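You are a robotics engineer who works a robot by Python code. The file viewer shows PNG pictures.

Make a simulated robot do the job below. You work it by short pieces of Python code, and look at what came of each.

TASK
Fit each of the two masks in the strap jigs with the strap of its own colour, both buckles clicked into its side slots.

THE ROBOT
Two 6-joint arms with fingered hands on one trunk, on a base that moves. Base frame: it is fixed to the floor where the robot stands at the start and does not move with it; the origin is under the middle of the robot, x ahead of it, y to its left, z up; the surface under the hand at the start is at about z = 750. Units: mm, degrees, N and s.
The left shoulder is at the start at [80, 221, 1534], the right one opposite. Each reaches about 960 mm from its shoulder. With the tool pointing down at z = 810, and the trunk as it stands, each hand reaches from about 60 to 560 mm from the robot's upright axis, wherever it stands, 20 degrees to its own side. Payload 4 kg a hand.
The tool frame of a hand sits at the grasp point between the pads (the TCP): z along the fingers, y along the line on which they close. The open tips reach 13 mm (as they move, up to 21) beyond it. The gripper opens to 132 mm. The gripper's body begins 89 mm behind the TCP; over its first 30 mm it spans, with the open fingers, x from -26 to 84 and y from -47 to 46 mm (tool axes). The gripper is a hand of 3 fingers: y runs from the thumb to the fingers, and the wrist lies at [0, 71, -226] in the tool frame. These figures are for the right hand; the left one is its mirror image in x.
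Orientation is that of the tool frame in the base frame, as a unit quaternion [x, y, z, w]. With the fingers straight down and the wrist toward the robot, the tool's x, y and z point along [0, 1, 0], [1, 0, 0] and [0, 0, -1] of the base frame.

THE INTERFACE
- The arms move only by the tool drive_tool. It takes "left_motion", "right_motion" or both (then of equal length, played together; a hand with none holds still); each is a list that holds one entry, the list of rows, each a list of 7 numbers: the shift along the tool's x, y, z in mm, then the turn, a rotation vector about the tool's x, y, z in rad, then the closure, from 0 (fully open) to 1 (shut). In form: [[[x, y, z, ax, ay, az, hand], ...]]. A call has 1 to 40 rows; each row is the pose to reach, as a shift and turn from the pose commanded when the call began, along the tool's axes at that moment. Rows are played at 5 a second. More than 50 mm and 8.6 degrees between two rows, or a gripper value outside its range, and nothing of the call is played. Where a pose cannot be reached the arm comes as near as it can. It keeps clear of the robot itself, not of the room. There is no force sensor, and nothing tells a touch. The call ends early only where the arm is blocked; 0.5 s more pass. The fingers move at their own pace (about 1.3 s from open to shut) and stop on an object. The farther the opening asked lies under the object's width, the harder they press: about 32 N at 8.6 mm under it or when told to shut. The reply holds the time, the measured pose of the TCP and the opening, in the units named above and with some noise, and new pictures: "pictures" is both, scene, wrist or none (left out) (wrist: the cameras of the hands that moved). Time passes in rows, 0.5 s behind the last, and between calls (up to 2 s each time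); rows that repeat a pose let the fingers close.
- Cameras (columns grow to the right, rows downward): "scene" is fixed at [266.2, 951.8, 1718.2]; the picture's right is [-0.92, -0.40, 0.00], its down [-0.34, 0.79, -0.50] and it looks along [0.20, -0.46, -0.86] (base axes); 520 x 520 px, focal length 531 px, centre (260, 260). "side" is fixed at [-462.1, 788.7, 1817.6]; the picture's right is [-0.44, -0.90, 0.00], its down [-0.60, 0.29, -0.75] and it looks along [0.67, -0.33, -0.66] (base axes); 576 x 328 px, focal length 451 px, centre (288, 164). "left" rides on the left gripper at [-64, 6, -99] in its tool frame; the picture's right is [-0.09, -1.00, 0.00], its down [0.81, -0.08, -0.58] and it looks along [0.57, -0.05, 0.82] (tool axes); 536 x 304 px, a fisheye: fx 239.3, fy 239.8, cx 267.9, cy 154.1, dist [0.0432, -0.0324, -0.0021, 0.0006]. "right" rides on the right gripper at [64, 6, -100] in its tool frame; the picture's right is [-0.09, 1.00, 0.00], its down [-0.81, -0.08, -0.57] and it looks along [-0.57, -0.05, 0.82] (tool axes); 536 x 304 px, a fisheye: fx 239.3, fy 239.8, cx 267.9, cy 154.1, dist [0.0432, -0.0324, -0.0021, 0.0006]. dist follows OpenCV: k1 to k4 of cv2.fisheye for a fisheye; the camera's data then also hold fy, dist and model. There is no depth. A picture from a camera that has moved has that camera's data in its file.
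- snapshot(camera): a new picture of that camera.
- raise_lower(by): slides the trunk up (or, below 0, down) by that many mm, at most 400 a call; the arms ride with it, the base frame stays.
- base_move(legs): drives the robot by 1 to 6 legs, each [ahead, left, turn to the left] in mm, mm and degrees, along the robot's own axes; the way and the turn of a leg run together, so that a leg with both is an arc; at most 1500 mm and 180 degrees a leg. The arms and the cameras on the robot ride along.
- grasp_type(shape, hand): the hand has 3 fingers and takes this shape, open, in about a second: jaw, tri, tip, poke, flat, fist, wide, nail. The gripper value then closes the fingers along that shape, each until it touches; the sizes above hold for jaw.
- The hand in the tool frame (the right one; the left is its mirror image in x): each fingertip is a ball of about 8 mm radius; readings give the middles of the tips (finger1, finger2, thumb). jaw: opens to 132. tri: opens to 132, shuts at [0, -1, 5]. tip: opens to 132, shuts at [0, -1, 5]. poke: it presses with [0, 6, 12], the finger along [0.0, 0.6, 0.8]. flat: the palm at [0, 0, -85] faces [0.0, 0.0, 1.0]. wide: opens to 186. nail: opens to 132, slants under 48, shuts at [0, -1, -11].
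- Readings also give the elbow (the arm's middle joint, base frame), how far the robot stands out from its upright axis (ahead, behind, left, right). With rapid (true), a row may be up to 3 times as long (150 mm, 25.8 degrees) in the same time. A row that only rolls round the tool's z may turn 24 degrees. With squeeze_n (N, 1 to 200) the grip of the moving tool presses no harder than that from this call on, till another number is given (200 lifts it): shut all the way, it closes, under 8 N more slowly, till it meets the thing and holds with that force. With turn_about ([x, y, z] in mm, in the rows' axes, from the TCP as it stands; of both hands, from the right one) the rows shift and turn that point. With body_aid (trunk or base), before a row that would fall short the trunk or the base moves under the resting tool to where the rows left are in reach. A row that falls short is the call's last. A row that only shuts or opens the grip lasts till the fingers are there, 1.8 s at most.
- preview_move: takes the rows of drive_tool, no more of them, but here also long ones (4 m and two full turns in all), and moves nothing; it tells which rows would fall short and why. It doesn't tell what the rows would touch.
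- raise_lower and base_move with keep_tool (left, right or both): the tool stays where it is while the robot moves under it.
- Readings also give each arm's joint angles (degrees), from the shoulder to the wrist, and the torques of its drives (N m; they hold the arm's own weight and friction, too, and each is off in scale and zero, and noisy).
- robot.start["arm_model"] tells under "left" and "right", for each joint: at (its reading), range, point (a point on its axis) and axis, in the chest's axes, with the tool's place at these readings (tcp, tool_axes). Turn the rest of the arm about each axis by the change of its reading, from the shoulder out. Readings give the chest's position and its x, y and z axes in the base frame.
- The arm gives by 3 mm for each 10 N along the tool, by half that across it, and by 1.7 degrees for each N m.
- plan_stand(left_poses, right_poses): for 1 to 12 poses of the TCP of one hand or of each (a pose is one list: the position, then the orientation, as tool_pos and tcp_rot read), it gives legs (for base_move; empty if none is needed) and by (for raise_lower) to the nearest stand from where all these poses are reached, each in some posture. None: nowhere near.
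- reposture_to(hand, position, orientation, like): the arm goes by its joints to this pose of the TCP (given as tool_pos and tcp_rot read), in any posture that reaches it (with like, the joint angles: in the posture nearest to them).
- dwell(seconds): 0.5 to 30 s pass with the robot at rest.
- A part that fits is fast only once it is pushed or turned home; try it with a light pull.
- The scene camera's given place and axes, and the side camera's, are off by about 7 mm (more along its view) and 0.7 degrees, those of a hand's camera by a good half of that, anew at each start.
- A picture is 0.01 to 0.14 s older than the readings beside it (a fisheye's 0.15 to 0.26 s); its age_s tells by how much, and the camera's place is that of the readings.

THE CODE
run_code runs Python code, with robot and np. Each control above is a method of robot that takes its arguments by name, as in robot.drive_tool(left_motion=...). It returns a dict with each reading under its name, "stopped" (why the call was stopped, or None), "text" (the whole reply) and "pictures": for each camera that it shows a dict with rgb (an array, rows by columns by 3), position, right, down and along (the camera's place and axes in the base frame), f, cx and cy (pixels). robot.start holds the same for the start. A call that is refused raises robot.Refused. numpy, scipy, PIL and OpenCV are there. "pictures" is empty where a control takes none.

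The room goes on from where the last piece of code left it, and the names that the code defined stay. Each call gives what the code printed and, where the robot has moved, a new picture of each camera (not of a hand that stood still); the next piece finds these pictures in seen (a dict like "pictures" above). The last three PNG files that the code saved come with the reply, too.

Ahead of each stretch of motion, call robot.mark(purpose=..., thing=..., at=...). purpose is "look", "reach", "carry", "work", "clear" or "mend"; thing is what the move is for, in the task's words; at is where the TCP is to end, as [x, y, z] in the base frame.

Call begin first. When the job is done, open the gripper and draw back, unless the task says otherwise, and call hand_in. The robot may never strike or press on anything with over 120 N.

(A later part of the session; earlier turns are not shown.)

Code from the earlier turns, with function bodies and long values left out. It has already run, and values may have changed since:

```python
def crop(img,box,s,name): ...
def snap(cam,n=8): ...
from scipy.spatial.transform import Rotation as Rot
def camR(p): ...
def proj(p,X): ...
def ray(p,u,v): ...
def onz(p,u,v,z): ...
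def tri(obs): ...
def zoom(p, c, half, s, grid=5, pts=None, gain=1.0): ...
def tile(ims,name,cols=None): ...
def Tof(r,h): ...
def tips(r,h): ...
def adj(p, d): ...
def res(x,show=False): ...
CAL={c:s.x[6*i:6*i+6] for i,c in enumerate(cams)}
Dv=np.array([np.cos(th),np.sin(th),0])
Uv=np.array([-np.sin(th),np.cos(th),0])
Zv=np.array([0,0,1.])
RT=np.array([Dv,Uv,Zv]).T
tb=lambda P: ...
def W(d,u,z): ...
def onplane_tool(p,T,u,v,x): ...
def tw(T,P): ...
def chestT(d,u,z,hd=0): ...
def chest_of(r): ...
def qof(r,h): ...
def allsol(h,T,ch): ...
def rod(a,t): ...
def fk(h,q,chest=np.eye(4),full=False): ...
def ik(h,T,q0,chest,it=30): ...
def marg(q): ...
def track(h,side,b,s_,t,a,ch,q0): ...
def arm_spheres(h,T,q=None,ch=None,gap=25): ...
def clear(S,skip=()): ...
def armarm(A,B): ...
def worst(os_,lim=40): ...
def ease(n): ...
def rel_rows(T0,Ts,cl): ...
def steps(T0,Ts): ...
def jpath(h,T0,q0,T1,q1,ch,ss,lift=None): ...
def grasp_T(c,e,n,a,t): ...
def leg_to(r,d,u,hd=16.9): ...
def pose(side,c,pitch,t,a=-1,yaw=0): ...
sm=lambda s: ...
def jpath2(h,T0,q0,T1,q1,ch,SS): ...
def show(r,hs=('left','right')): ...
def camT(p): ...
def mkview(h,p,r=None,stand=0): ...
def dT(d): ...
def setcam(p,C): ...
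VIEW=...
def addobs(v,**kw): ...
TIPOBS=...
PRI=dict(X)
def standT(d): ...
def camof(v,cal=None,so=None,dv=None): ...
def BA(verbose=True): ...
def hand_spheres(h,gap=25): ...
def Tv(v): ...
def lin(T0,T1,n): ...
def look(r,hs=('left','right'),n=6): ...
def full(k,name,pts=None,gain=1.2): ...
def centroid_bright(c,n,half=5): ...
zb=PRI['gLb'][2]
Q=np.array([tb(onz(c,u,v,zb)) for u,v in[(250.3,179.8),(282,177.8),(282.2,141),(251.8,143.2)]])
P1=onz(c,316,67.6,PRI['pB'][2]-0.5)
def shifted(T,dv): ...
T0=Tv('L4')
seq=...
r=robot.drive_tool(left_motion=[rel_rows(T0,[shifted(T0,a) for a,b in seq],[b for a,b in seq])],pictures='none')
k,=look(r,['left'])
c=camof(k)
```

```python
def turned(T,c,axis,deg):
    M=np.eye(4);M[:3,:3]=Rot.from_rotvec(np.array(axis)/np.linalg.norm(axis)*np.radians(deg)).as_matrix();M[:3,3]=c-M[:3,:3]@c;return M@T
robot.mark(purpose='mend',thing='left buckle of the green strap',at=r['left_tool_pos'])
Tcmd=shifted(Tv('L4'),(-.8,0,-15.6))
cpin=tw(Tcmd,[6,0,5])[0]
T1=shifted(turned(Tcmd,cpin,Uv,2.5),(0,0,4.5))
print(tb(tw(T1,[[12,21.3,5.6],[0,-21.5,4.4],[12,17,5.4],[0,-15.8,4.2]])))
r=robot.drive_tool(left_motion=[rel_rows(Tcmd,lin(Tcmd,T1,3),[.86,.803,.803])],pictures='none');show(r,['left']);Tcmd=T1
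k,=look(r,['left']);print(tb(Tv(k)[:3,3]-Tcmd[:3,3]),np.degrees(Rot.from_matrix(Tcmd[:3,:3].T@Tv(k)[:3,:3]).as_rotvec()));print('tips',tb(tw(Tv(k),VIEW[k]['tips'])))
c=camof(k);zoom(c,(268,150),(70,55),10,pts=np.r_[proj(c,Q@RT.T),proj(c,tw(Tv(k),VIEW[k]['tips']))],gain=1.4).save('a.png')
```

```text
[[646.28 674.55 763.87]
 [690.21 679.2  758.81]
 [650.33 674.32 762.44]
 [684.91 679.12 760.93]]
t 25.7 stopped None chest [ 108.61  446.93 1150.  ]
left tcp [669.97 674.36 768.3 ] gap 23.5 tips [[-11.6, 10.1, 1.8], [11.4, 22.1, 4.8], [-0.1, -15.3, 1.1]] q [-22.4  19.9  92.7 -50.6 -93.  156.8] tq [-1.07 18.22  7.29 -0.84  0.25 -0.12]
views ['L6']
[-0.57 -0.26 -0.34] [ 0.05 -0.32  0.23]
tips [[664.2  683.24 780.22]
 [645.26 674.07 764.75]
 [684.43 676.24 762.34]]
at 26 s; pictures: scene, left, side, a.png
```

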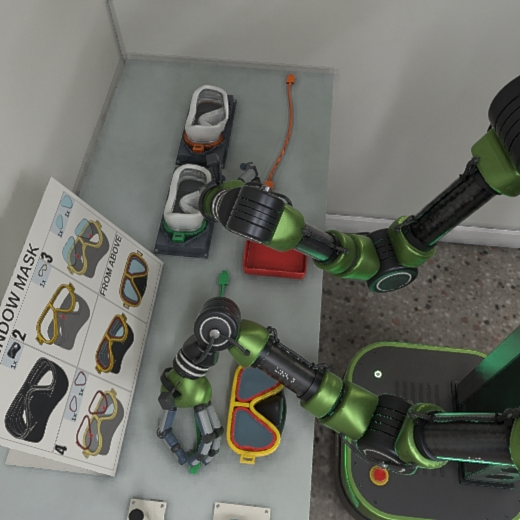

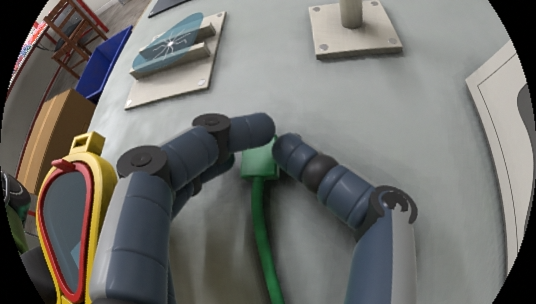

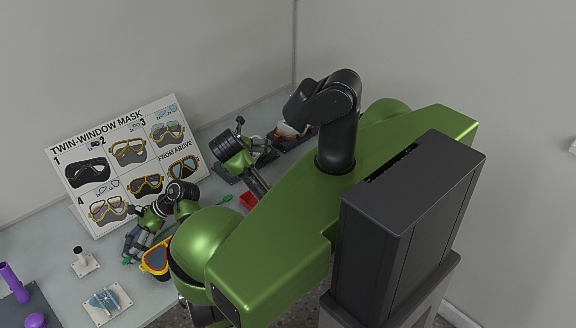

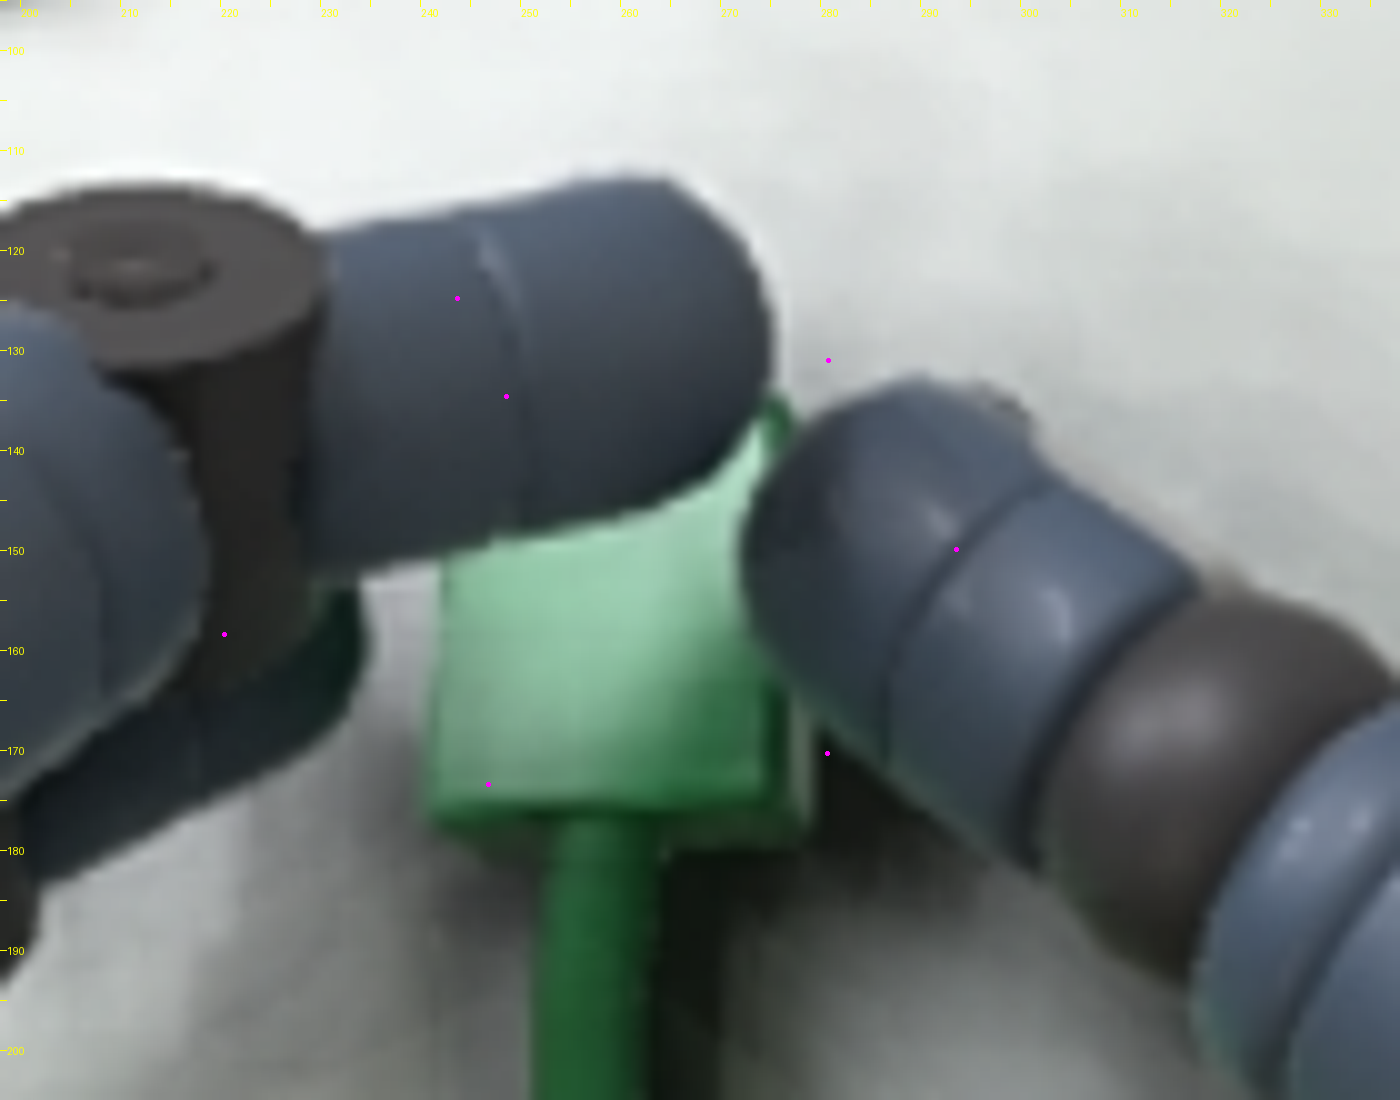

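```python
r=robot.dwell(seconds=0.5);show(r,['left'])
k,=look(r,['left']);print(tb(Tv(k)[:3,3]-Tcmd[:3,3]),np.degrees(Rot.from_matrix(Tcmd[:3,:3].T@Tv(k)[:3,:3]).as_rotvec()));print('tips',tb(tw(Tv(k),VIEW[k]['tips'])))
c=camof(k);zoom(c,(268,150),(70,55),10,pts=np.r_[proj(c,Q@RT.T),proj(c,tw(Tv(k),VIEW[k]['tips']))],gain=1.4).save('a.png')
```

```text
t 26.2 stopped None chest [ 108.39  446.89 1150.  ]
left tcp [670.48 673.27 769.5 ] gap 25.2 tips [[-11.8, 19.2, 5.2], [12.3, 21.0, 6.1], [0.4, -20.7, 3.7]] q [-22.5  19.9  92.8 -50.7 -93.1 156.7] tq [-1.47 17.27  6.82 -0.62  0.31 -0.21]
views ['L7']
[-0.79 -1.16  0.82] [ 0.07 -0.34  0.24]
tips [[654.97 685.5  783.12]
 [645.57 673.8  764.16]
 [688.66 677.19 759.9 ]]
at 26 s; pictures: scene, side, a.png
```

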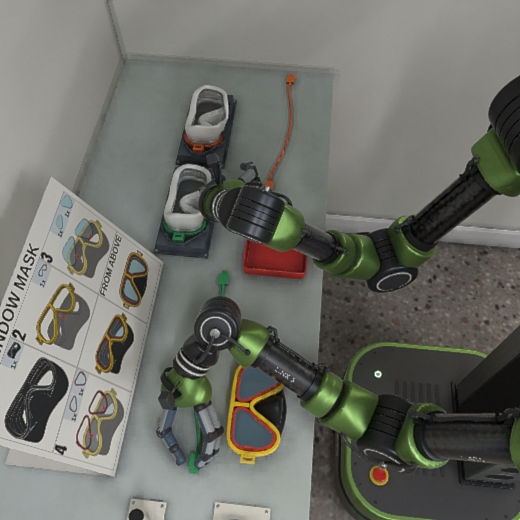

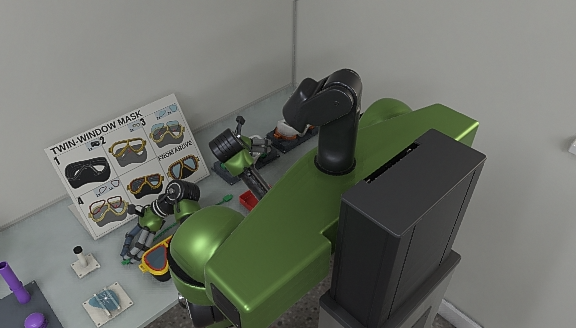

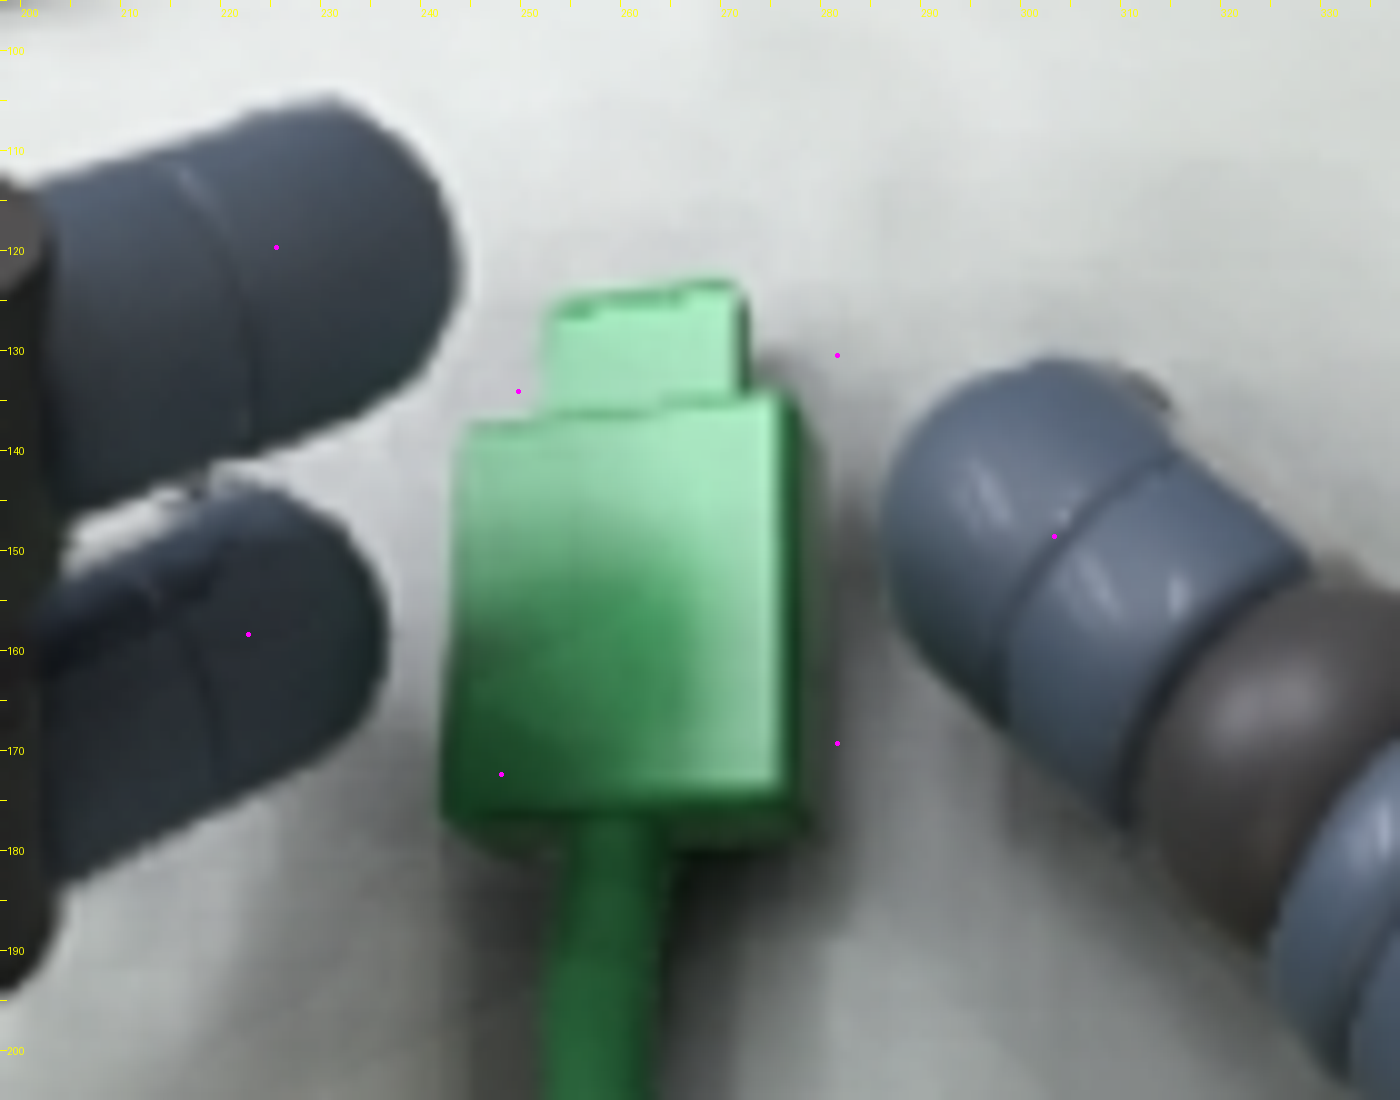

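```python
robot.mark(purpose='reach',thing='left buckle of the green strap',at=r['left_tool_pos'])
seq=[((-1.2,-1,-2.8),.803),((-1.3,-1,-4.8),.83),((-1.3,-1,-6.2),.86),((-1.3,-1,-6.5),.93),((-1.3,-1,-6.5),1),((-1.3,-1,-6.5),1),((-1.3,-1,-6.5),1)]
r=robot.drive_tool(left_motion=[rel_rows(Tcmd,[shifted(Tcmd,a) for a,b in seq],[b for a,b in seq])],squeeze_n=10,pictures='none');show(r,['left']);Tcmd=shifted(Tcmd,seq[-1][0])
k,=look(r,['left']);print(tb(Tv(k)[:3,3]-Tcmd[:3,3]),np.degrees(Rot.from_matrix(Tcmd[:3,:3].T@Tv(k)[:3,:3]).as_rotvec()));print('tips',tb(tw(Tv(k),VIEW[k]['tips'])))
c=camof(k);zoom(c,(268,150),(70,55),10,pts=np.r_[proj(c,Q@RT.T),proj(c,tw(Tv(k),VIEW[k]['tips']))],gain=1.4).save('a.png')
```

```text
t 27.9 stopped None chest [ 108.18  446.54 1150.  ]
left tcp [670.52 674.09 764.  ] gap 16.1 tips [[-12.5, 9.7, 3.2], [11.6, 16.9, 4.6], [-0.5, -12.8, 1.5]] q [-22.6  19.7  92.3 -50.8 -92.5 157.4] tq [-1.38 12.96  5.51  0.56 -0.67  0.49]
views ['L8']
[0.84 0.7  2.5 ] [ 0.11 -0.37  0.08]
tips [[664.69 684.84 776.43]
 [650.21 673.66 759.1 ]
 [682.28 676.79 759.73]]
at 28 s; pictures: scene, left, side, a.png
```

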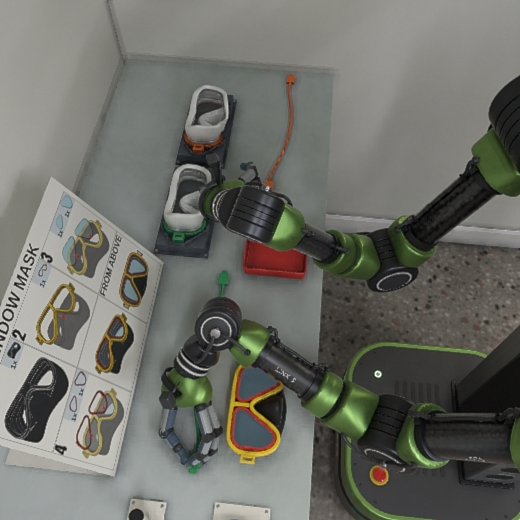

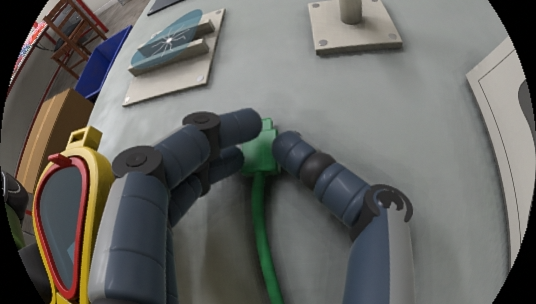

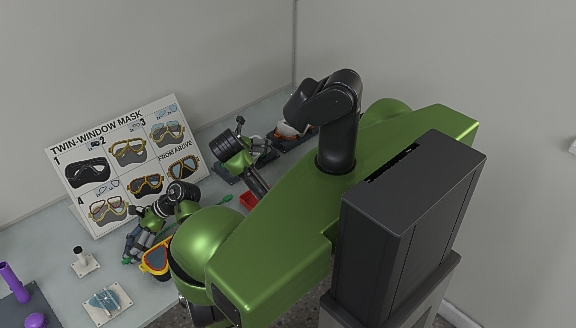

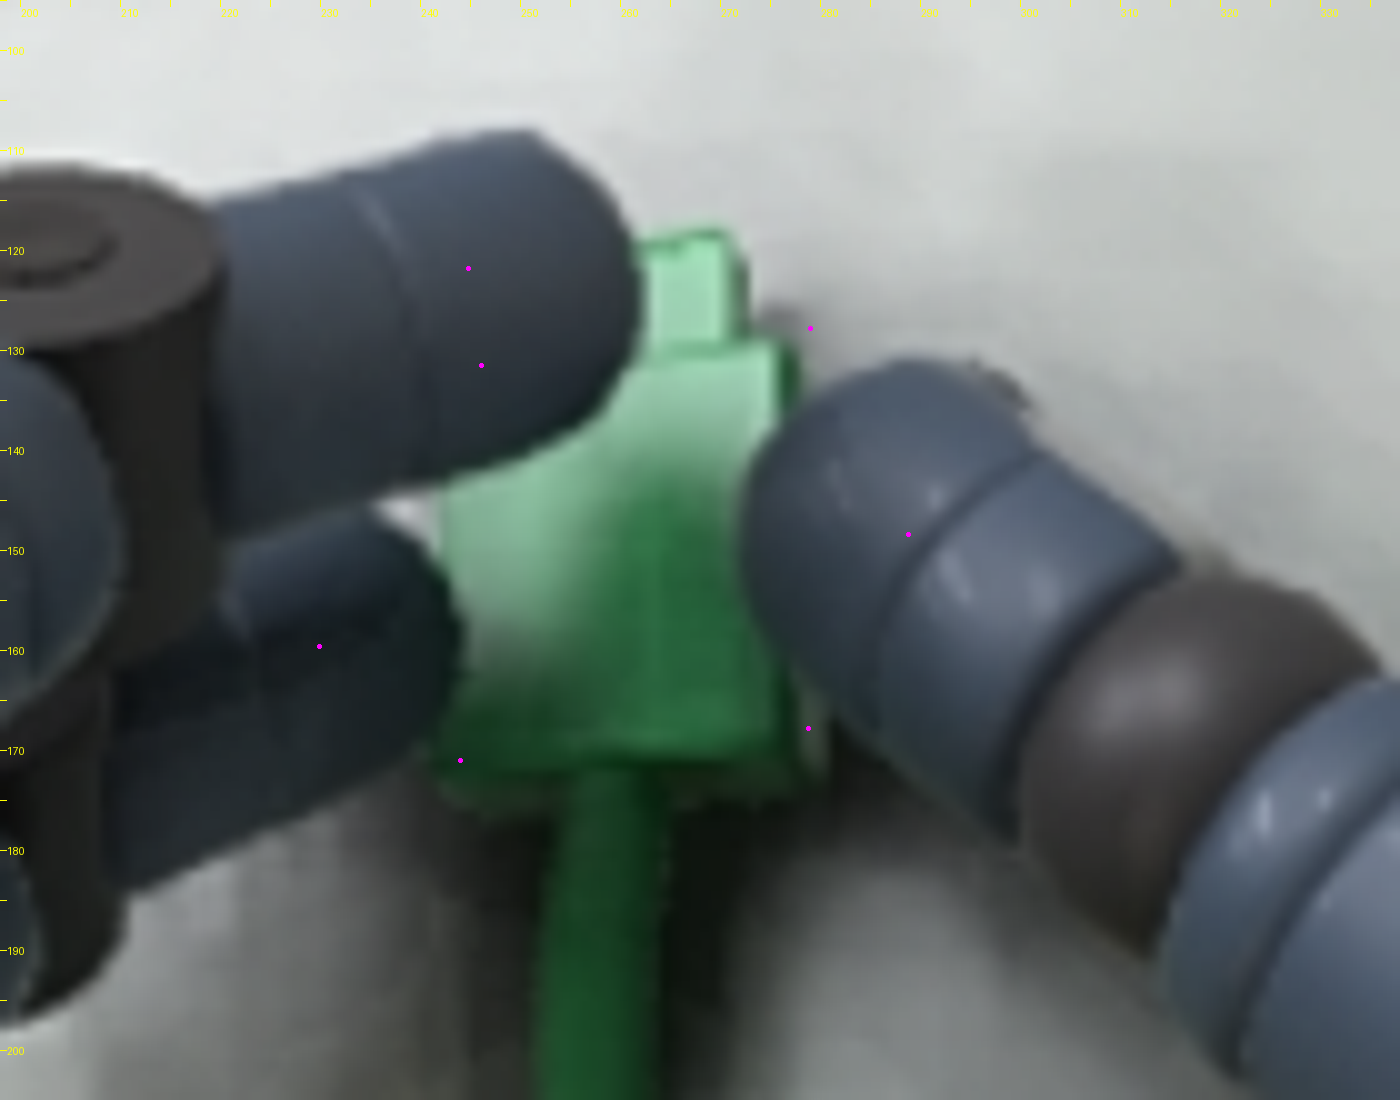

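```python
robot.mark(purpose='carry',thing='left buckle of the green strap',at=W(770,252,815).round().tolist())
T1=shifted(Tcmd,(2,-2,16))
r=robot.drive_tool(left_motion=[rel_rows(Tcmd,lin(Tcmd,T1,4),1)],pictures='none');show(r,['left']);Tcmd=T1
k,=look(r,['left']);print(tb(Tv(k)[:3,3]-Tcmd[:3,3]),np.degrees(Rot.from_matrix(Tcmd[:3,:3].T@Tv(k)[:3,:3]).as_rotvec()));print('tips',tb(tw(Tv(k),VIEW[k]['tips'])))
c=camof(k);zoom(c,(268,150),(70,55),10,pts=np.r_[proj(c,Q@RT.T),proj(c,tw(Tv(k),VIEW[k]['tips']))],gain=1.4).save('a.png')
```

```text
t 30.2 stopped None chest [ 108.71  446.9  1150.  ]
left tcp [672.29 671.67 778.  ] gap 0.0 tips [[-12.1, 4.5, 4.1], [11.6, 4.2, 3.9], [0.3, -2.5, 3.2]] q [-22.7  20.6  93.2 -50.8 -94.  156. ] tq [-0.93 17.56  6.92 -0.83  0.35 -0.26]
views ['L9']
[ 1.1  -0.15  0.05] [-0.06 -0.2   0.26]
tips [[671.55 682.48 787.36]
 [664.43 669.96 768.54]
 [674.35 675.15 775.45]]
at 30 s; pictures: scene, left, side, a.png
```

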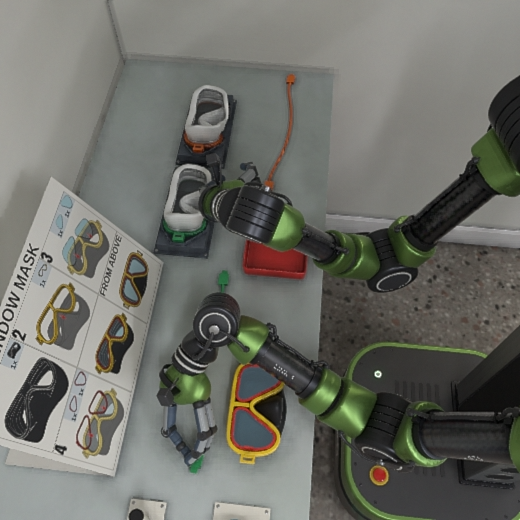

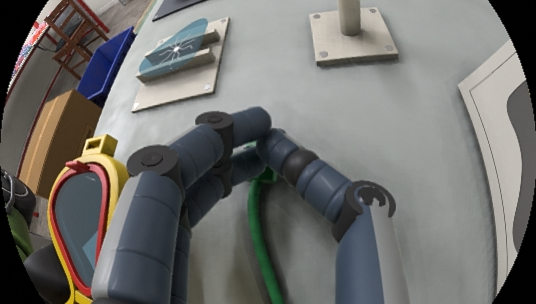

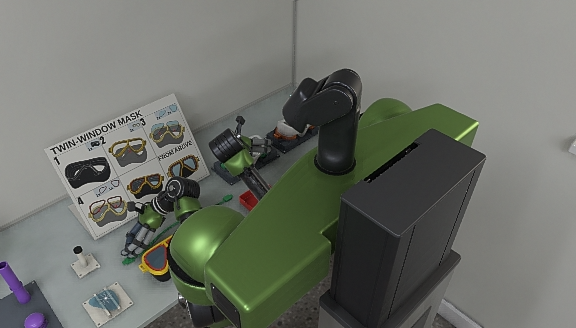

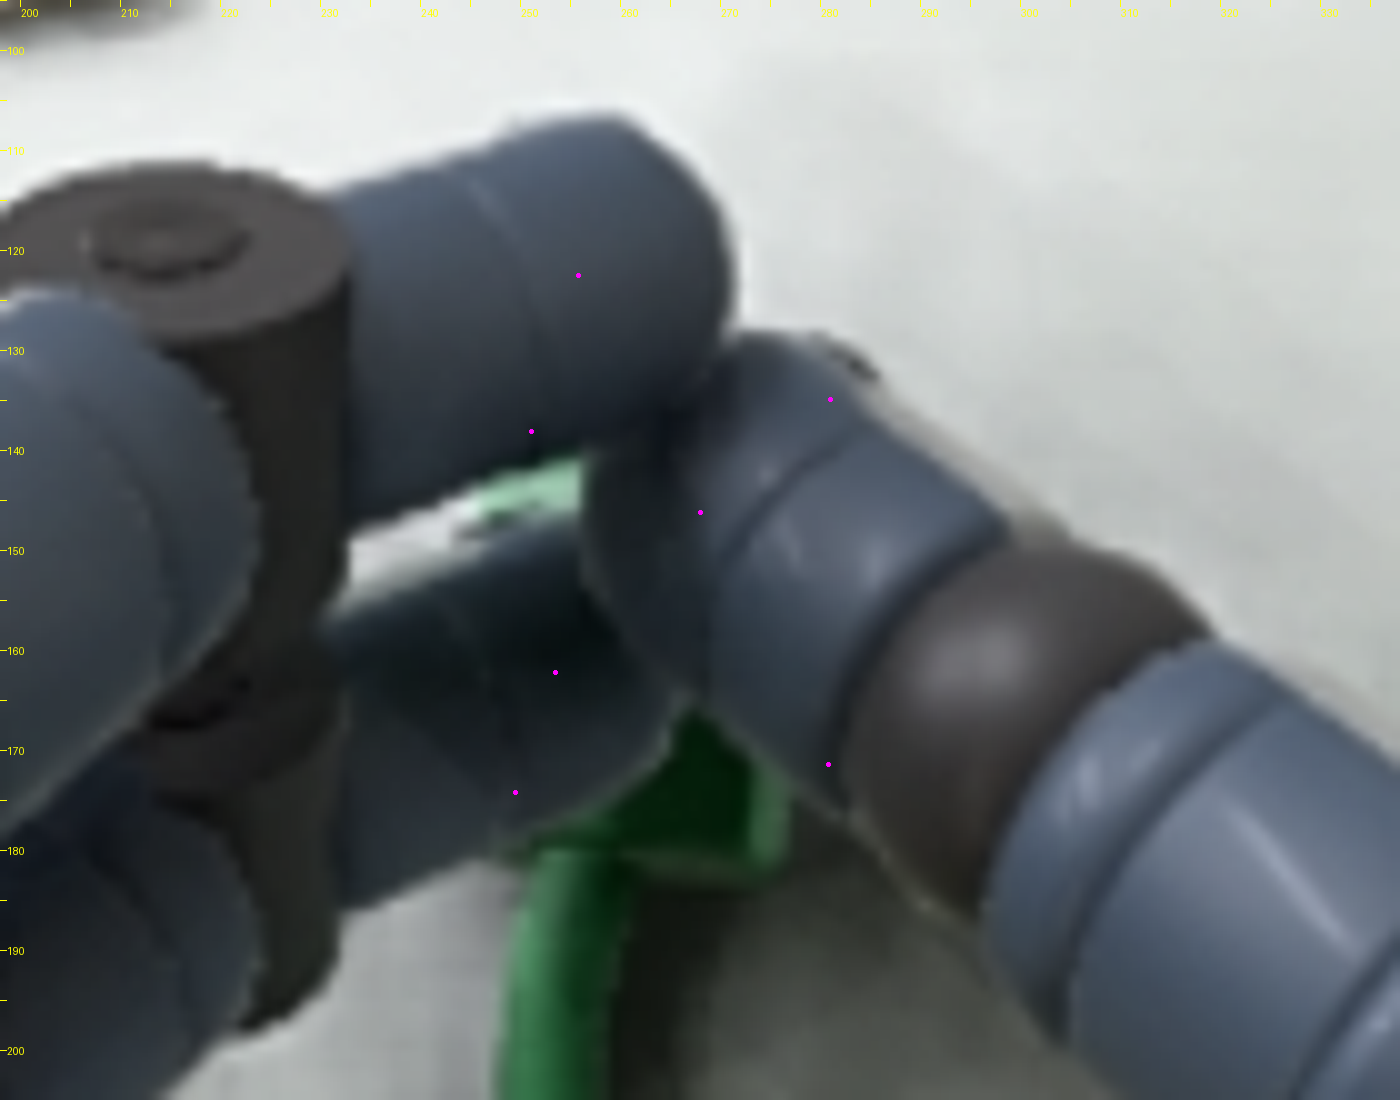

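```python
def vert(c,yaw):
    # fingers straight down, y toward the robot, turned by yaw
    Y=Rot.from_euler('z',yaw,degrees=True).as_matrix();y=-(Y@Dv);z=-Zv;T=np.eye(4);T[:3,:3]=np.array([np.cross(y,z),y,z]).T;T[:3,3]=c;return T
ch=chest_of(r)
for yaw in(0,-8,-12,-16,-20,-25):
    print(yaw,[ik('left',vert(W(665,678,z),yaw),qof(r,'left'),ch)[0].round(0) for z in(810,750)])
s3=adj(snap('scene',6),CAL['scene'])
tile([zoom(s3,(195,455),30,12),zoom(camof('L9'),(262,190),(45,45),8,gain=1.8)],'a.png')
c=camof('L9');print([tb(onz(c,u,v,757.5)) for u,v in[(250,180),(273,180.3),(274,170)]],[tb(onz(c,u,v,753.5)) for u,v in[(256,182),(254,200),(258,230),(268,265),(281,300)]])
```

```text
0 [array([  1.,  19., 119.,   1., -98., 179.]), array([  1.,  13., 115.,   1., -88., 179.])]
-8 [array([  2.,  19., 119.,   7., -98., 173.]), array([  2.,  13., 115.,   7., -89., 172.])]
-12 [array([  3.,  19., 119.,  10., -99., 170.]), array([  3.,  13., 115.,  10., -89., 168.])]
-16 [array([  4.,  19., 119.,  13., -99., 166.]), array([  4.,  13., 115.,  13., -90., 164.])]
-20 [array([   4.,   19.,  118.,   16., -100.,  163.]), array([  4.,  14., 114.,  16., -91., 161.])]
-25 [array([   5.,   20.,  118.,   19., -101.,  159.]), array([  5.,  14., 114.,  19., -92., 156.])]
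[array([658.66, 663.77, 757.5 ]), array([672.29, 662.85, 757.5 ]), array([672.72, 668.85, 757.5 ])] [array([660.91, 663.64, 753.5 ]), array([660.23, 652.96, 753.5 ]), array([663.4 , 635.92, 753.5 ]), array([669.74, 617.04, 753.5 ]), array([677.31, 598.54, 753.5 ])]
at 30 s; pictures: a.png
```

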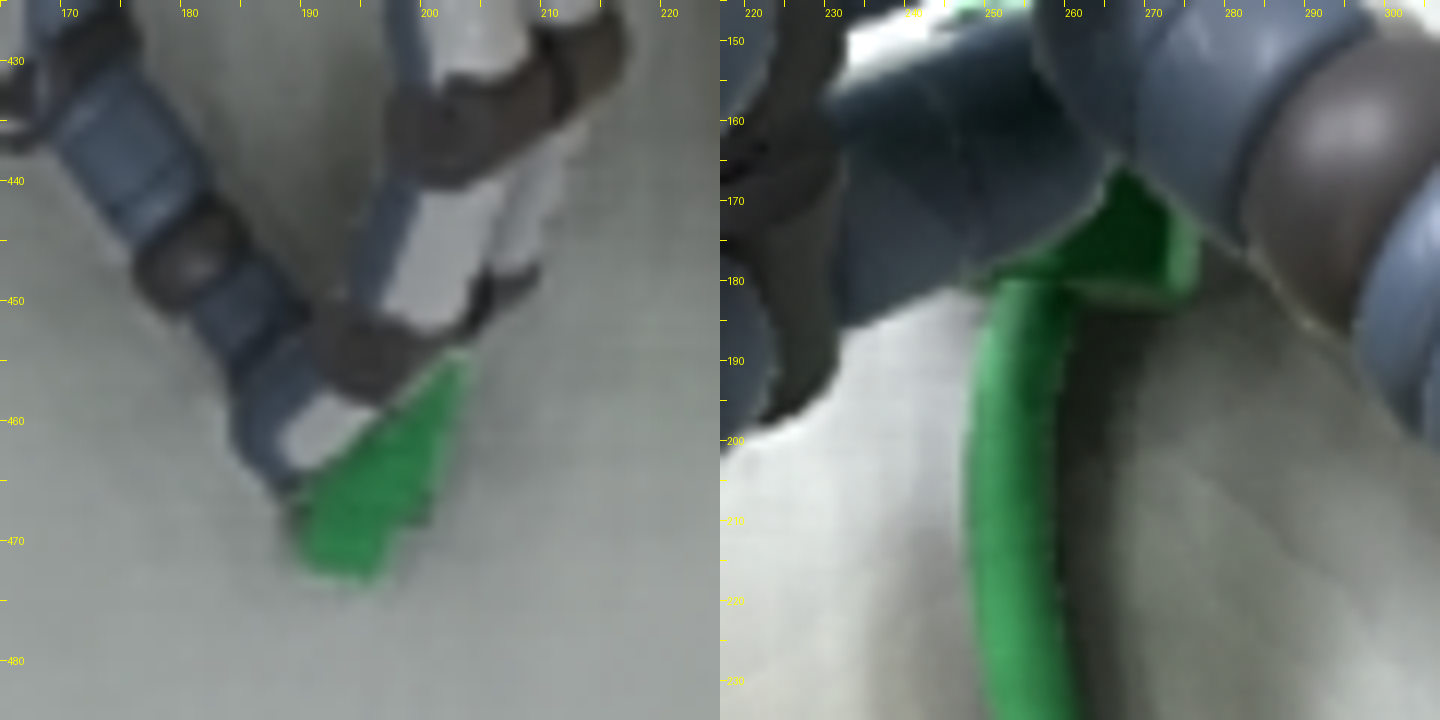

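```python
def opath(h,T0,q0,T1,ch,n,bump=(0,0,0),q1=None,ps=None):
    """position on a (bowed) line, orientation from joint interpolation"""
    if q1 is None:
        q1,e=ik(h,T1,q0,ch,60);assert e<1,e
    ss=ease(n);Ts,_=jpath(h,T0,q0,T1,q1,ch,ss);qs=[];q=q0
    for i,(s,T) in enumerate(zip(ss,Ts)):
        s2=s if ps is None else ps(s)
        T[:3,3]=T0[:3,3]*(1-s2)+T1[:3,3]*s2+RT@np.array(bump,float)*4*s*(1-s);q,e=ik(h,T,q,ch);qs.append(q)
    return Ts,np.array(qs)
def check(h,T0,Ts,qs,ch,gap=25,other=None,lim=30):
    S=[arm_spheres(h,T,q,ch,gap) for T,q in zip(Ts,qs)]
    print(h,'steps',np.round(steps(T0,Ts),1),'joint margin',round(min(marg(q) for q in qs),1),'j7max',qs[:,5].max().round(),worst([clear(a) for a in S],lim),'' if other is None else 'other %.0f'%min(armarm(a,other) for a in S));return S
T1=vert(W(662.5,675,825),-16)
Ts,qs=opath('left',Tcmd,qof(r,'left'),T1,ch,10,bump=(0,0,12))
B=arm_spheres('right',Tof(r,'right'),qof(r,'right'),ch)
_=check('left',Tcmd,Ts,qs,ch,gap=0,other=B)
rows=rel_rows(Tcmd,Ts,np.r_[1,1,np.linspace(.95,.4,8)])
pv=robot.preview_move(left_motion=[rows]);print(pv['text'])
if 'every row' in pv['text'] and steps(Tcmd,Ts)[1]<8.5:
    robot.mark(purpose='mend',thing='left buckle of the green strap',at=W(662.5,675,750).round().tolist())
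    r=robot.drive_tool(left_motion=[rows],pictures='none');Tcmd=T1;show(r,['left'])
    r=robot.grasp_type(shape='nail',hand='left');show(r,['left'])
    k,=look(r,['left']);print(tb(Tv(k)[:3,3]-Tcmd[:3,3]));full(k,'a.png',Q@RT.T)
```

```text
left steps [8.  7.8] joint margin 4.7 j7max 167.0 {'table': (17.4, 0), 'yellow': (14.9, 3), 'yellow2': (21.2, 3)} other 77
every row is in reach
left fingertips at the last pose, as now bent (base frame): [[435.0, 849.0, 820.0], [435.0, 825.0, 821.0], [442.0, 837.0, 822.0]]
t 32.8 stopped None chest [ 108.66  447.43 1150.  ]
left tcp [663.86 674.55 824.7 ] gap 79.3 tips [[-12.1, 46.5, 5.6], [12.4, 47.1, 5.1], [0.0, -47.9, 4.3]] q [   2.9   20.3  120.7   12.6 -102.4  167.1] tq [-0.45 15.98  6.41  0.16  0.46  0.02]
t 33.7 stopped None chest [ 108.57  447.46 1150.  ]
left tcp [663.63 674.82 825.  ] gap 132.1 tips [[-12.0, 74.2, 5.8], [11.8, 73.2, 4.9], [0.0, -75.3, 3.9]] q [   3.    20.3  120.7   12.6 -102.5  167.1] tq [-1.14 16.33  5.67  0.14  0.48  0.02]
views ['L10']
[0.82 0.57 0.66]
at 34 s; pictures: scene, left, side, a.png
```

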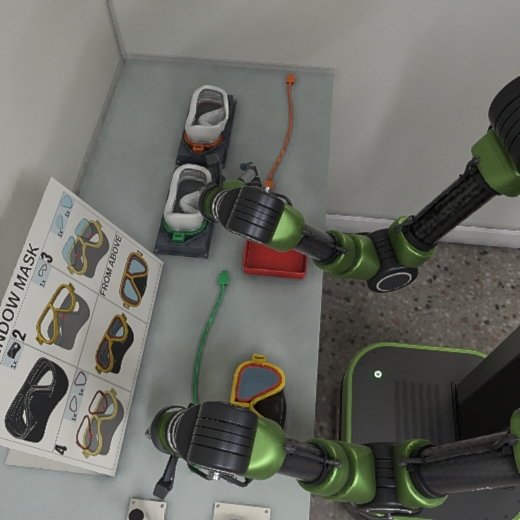

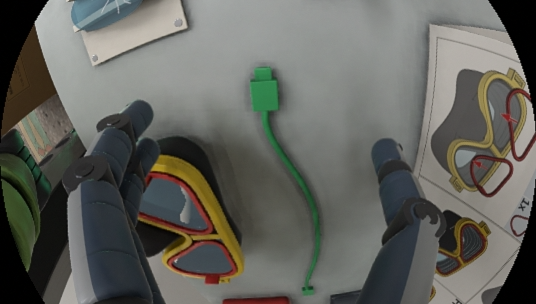

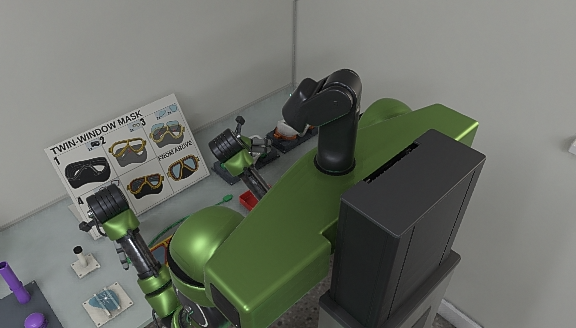

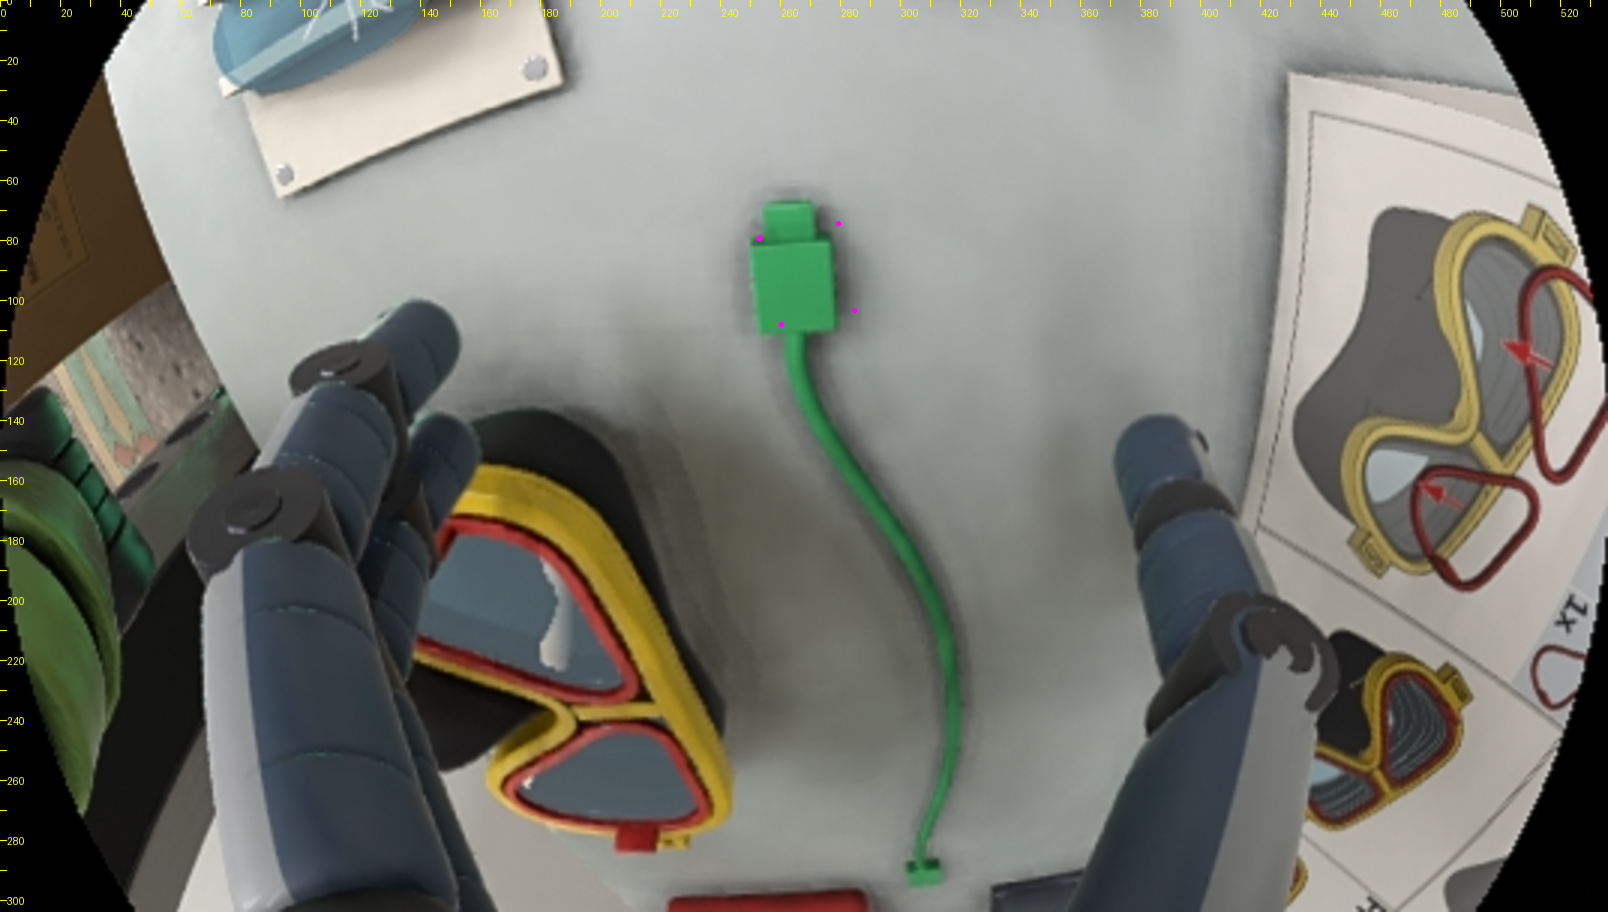

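```python
def buckle_on_table(c,px,z=757.5):
    # px: cord-left, cord-right, tongue-right, tongue-left
    Q=np.array([tb(onz(c,u,v,z)) for u,v in px]);ax=Q[2]+Q[3]-Q[0]-Q[1];w=Q[1]+Q[2]-Q[0]-Q[3]
    print('centre',Q.mean(0),'axis yaw %.1f'%np.degrees(np.arctan2(-ax[0],ax[1])),'width dir %.1f'%np.degrees(np.arctan2(w[1],w[0])),'L %.1f W %.1f'%(np.linalg.norm(ax)/2,np.linalg.norm(w)/2));return Q
Q=buckle_on_table(camof('L10'),[(252.8,110.3),(278.5,109.7),(277,80),(250.3,80.8)])
cb=Q.mean(0);T1=vert(W(cb[0],cb[1],775),-14)
Ts=lin(Tcmd,T1,6)
print(worst([clear(arm_spheres('left',T1,gap=45))]))
robot.mark(purpose='reach',thing='left buckle of the green strap',at=W(cb[0],cb[1],748).round().tolist())
r=robot.drive_tool(left_motion=[rel_rows(Tcmd,[Tcmd,Tcmd]+Ts,[.15,.3,.45,.6,.72,.78,.78,.78])],pictures='none');Tcmd=T1;show(r,['left'])
k,=look(r,['left']);print(tb(Tv(k)[:3,3]-Tcmd[:3,3]));print('tips',tb(tw(Tv(k),VIEW[k]['tips'])))
c=camof(k);zoom(c,(268,160),(130,80),6,pts=np.r_[proj(c,Q@RT.T),proj(c,tw(Tv(k),VIEW[k]['tips']))],gain=1.4).save('a.png')
```

```text
centre [663.23 676.82 757.5 ] axis yaw -7.9 width dir -9.5 L 23.4 W 19.2
{'table': (12.4, 0), 'yellow': (26.3, 1), 'post': (31.0, 20), 'yellow2': (8.3, 2)}
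t 37.8 stopped None chest [ 108.54  447.37 1150.  ]
left tcp [663.76 673.53 776.3 ] gap 28.9 tips [[-11.6, 22.7, -11.1], [11.7, 22.0, -11.3], [-0.8, -23.2, -12.2]] q [  2.7  15.1 117.9  10.9 -94.2 167. ] tq [-0.62 15.05  6.95  0.2   0.74 -0.1 ]
views ['L11']
[ 0.13 -1.07  0.66]
tips [[644.24 692.52 786.9 ]
 [639.18 669.77 786.96]
 [686.07 670.74 787.78]]
at 38 s; pictures: scene, left, side, a.png
```

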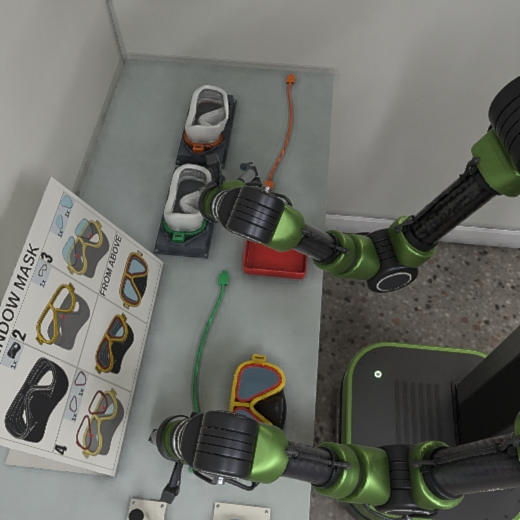

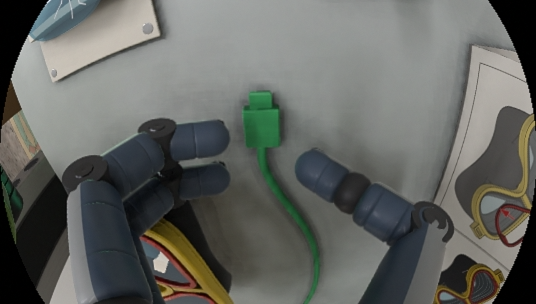

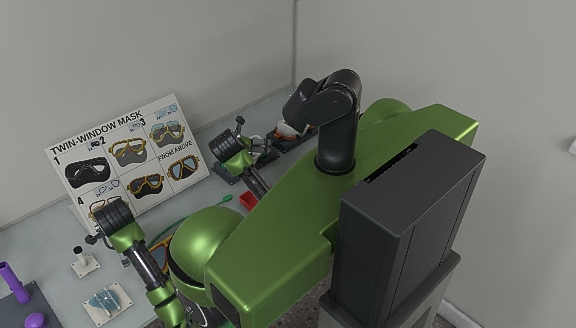

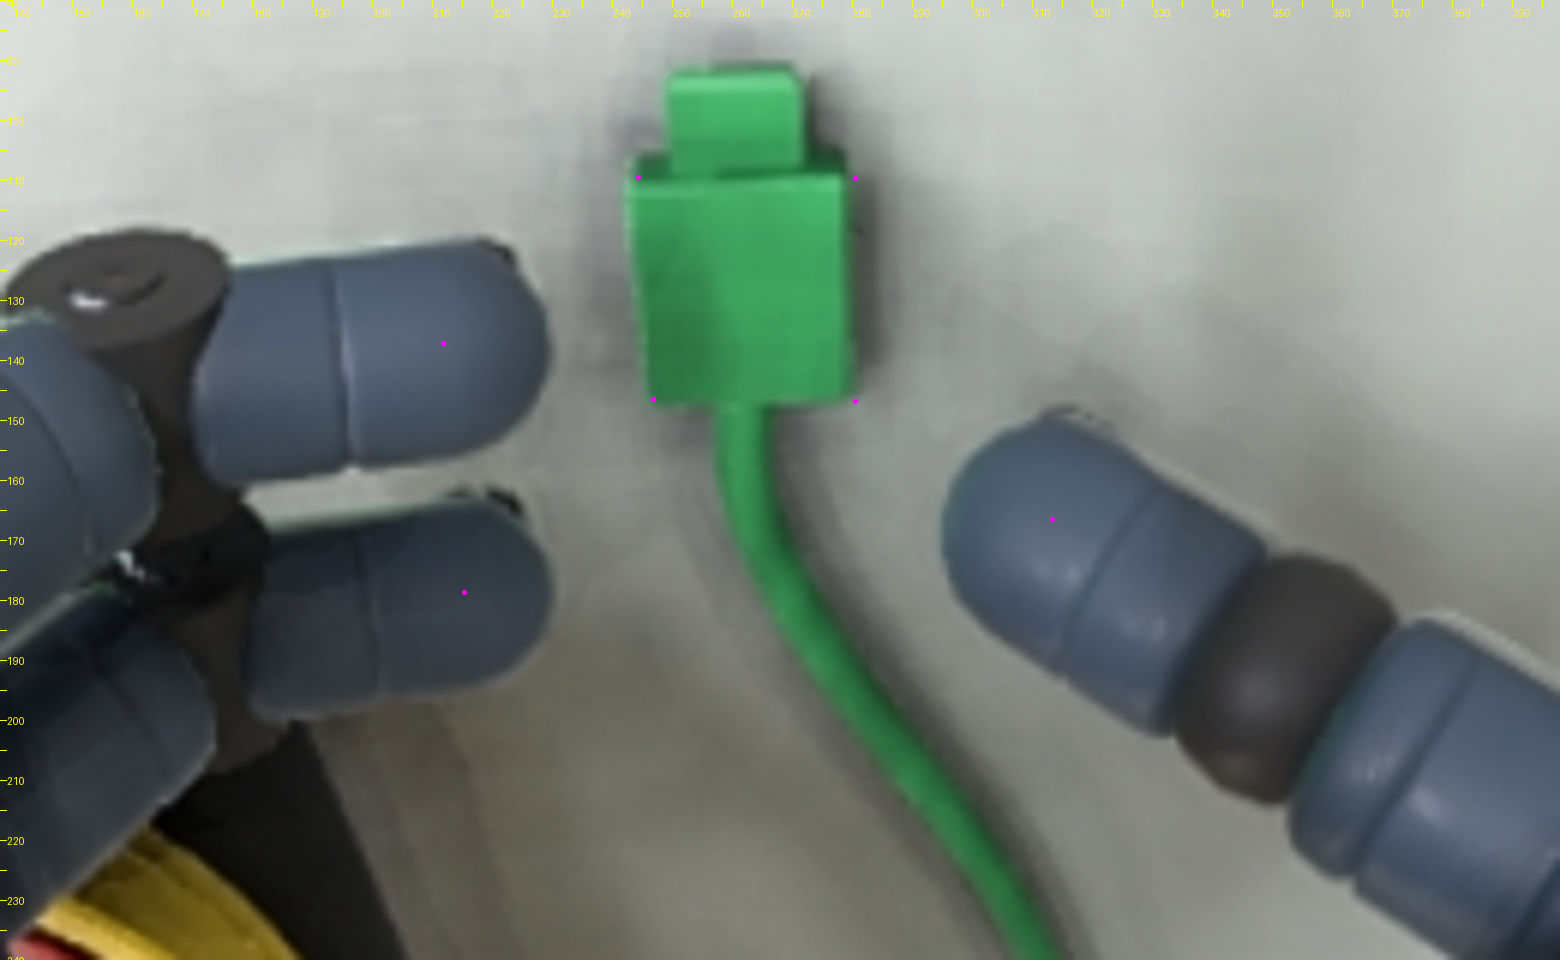

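```python
c=camof('L11');Q=buckle_on_table(c,[(245.5,147.5),(279,147.2),(278,108.8),(241.5,110.3)],757.2)
for hh in(5,6,7,8):print(hh,proj(c,(Q[2:]-[0,0,hh])@RT.T).round(1).tolist())
tp=tb(tw(Tv('L11'),[[0,-0.3,-11.5]]))[0];dv=np.r_[Q.mean(0)[:2]-tp[:2],755-tp[2]];print(dv)
T1=shifted(Tcmd,dv)
Ts=[shifted(Tcmd,dv*[1,1,f]) for f in(.25,.55,.8,.93,1,1)]
r=robot.drive_tool(left_motion=[rel_rows(Tcmd,Ts+[T1],[.78]*6+[1])],squeeze_n=5,pictures='none');Tcmd=T1;show(r,['left'])
k,=look(r,['left']);print(tb(Tv(k)[:3,3]-Tcmd[:3,3]));print('tips',tb(tw(Tv(k),VIEW[k]['tips'])))
c=camof(k);zoom(c,(268,160),(80,60),10,pts=np.r_[proj(c,Q@RT.T),proj(c,tw(Tv(k),VIEW[k]['tips']))],gain=1.4).save('a.png')
```

```text
centre [662.  676.7 757.2] axis yaw -6.5 width dir -7.4 L 24.0 W 19.4
5 [[277.7, 105.0], [242.4, 106.5]]
6 [[277.6, 104.3], [242.6, 105.8]]
7 [[277.6, 103.6], [242.7, 105.0]]
8 [[277.5, 102.9], [242.9, 104.3]]
[ -1.68   1.09 -32.16]
t 39.8 stopped None chest [ 106.7   446.15 1149.3 ]
left tcp [663.7 674.7 746.6] gap 18.2 tips [[-11.8, 15.1, -10.6], [12.0, 14.5, -11.3], [0.2, -18.2, -12.6]] q [  2.9  12.3 116.   11.2 -89.  165.9] tq [-0.66  8.59  3.05 -0.16 -0.75 -0.08]
views ['L12']
[ 2.35 -1.74  3.65]
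tips [[652.08 691.3  757.05]
 [646.8  668.08 757.62]
 [681.38 671.46 759.23]]
at 40 s; pictures: scene, left, side, a.png
```

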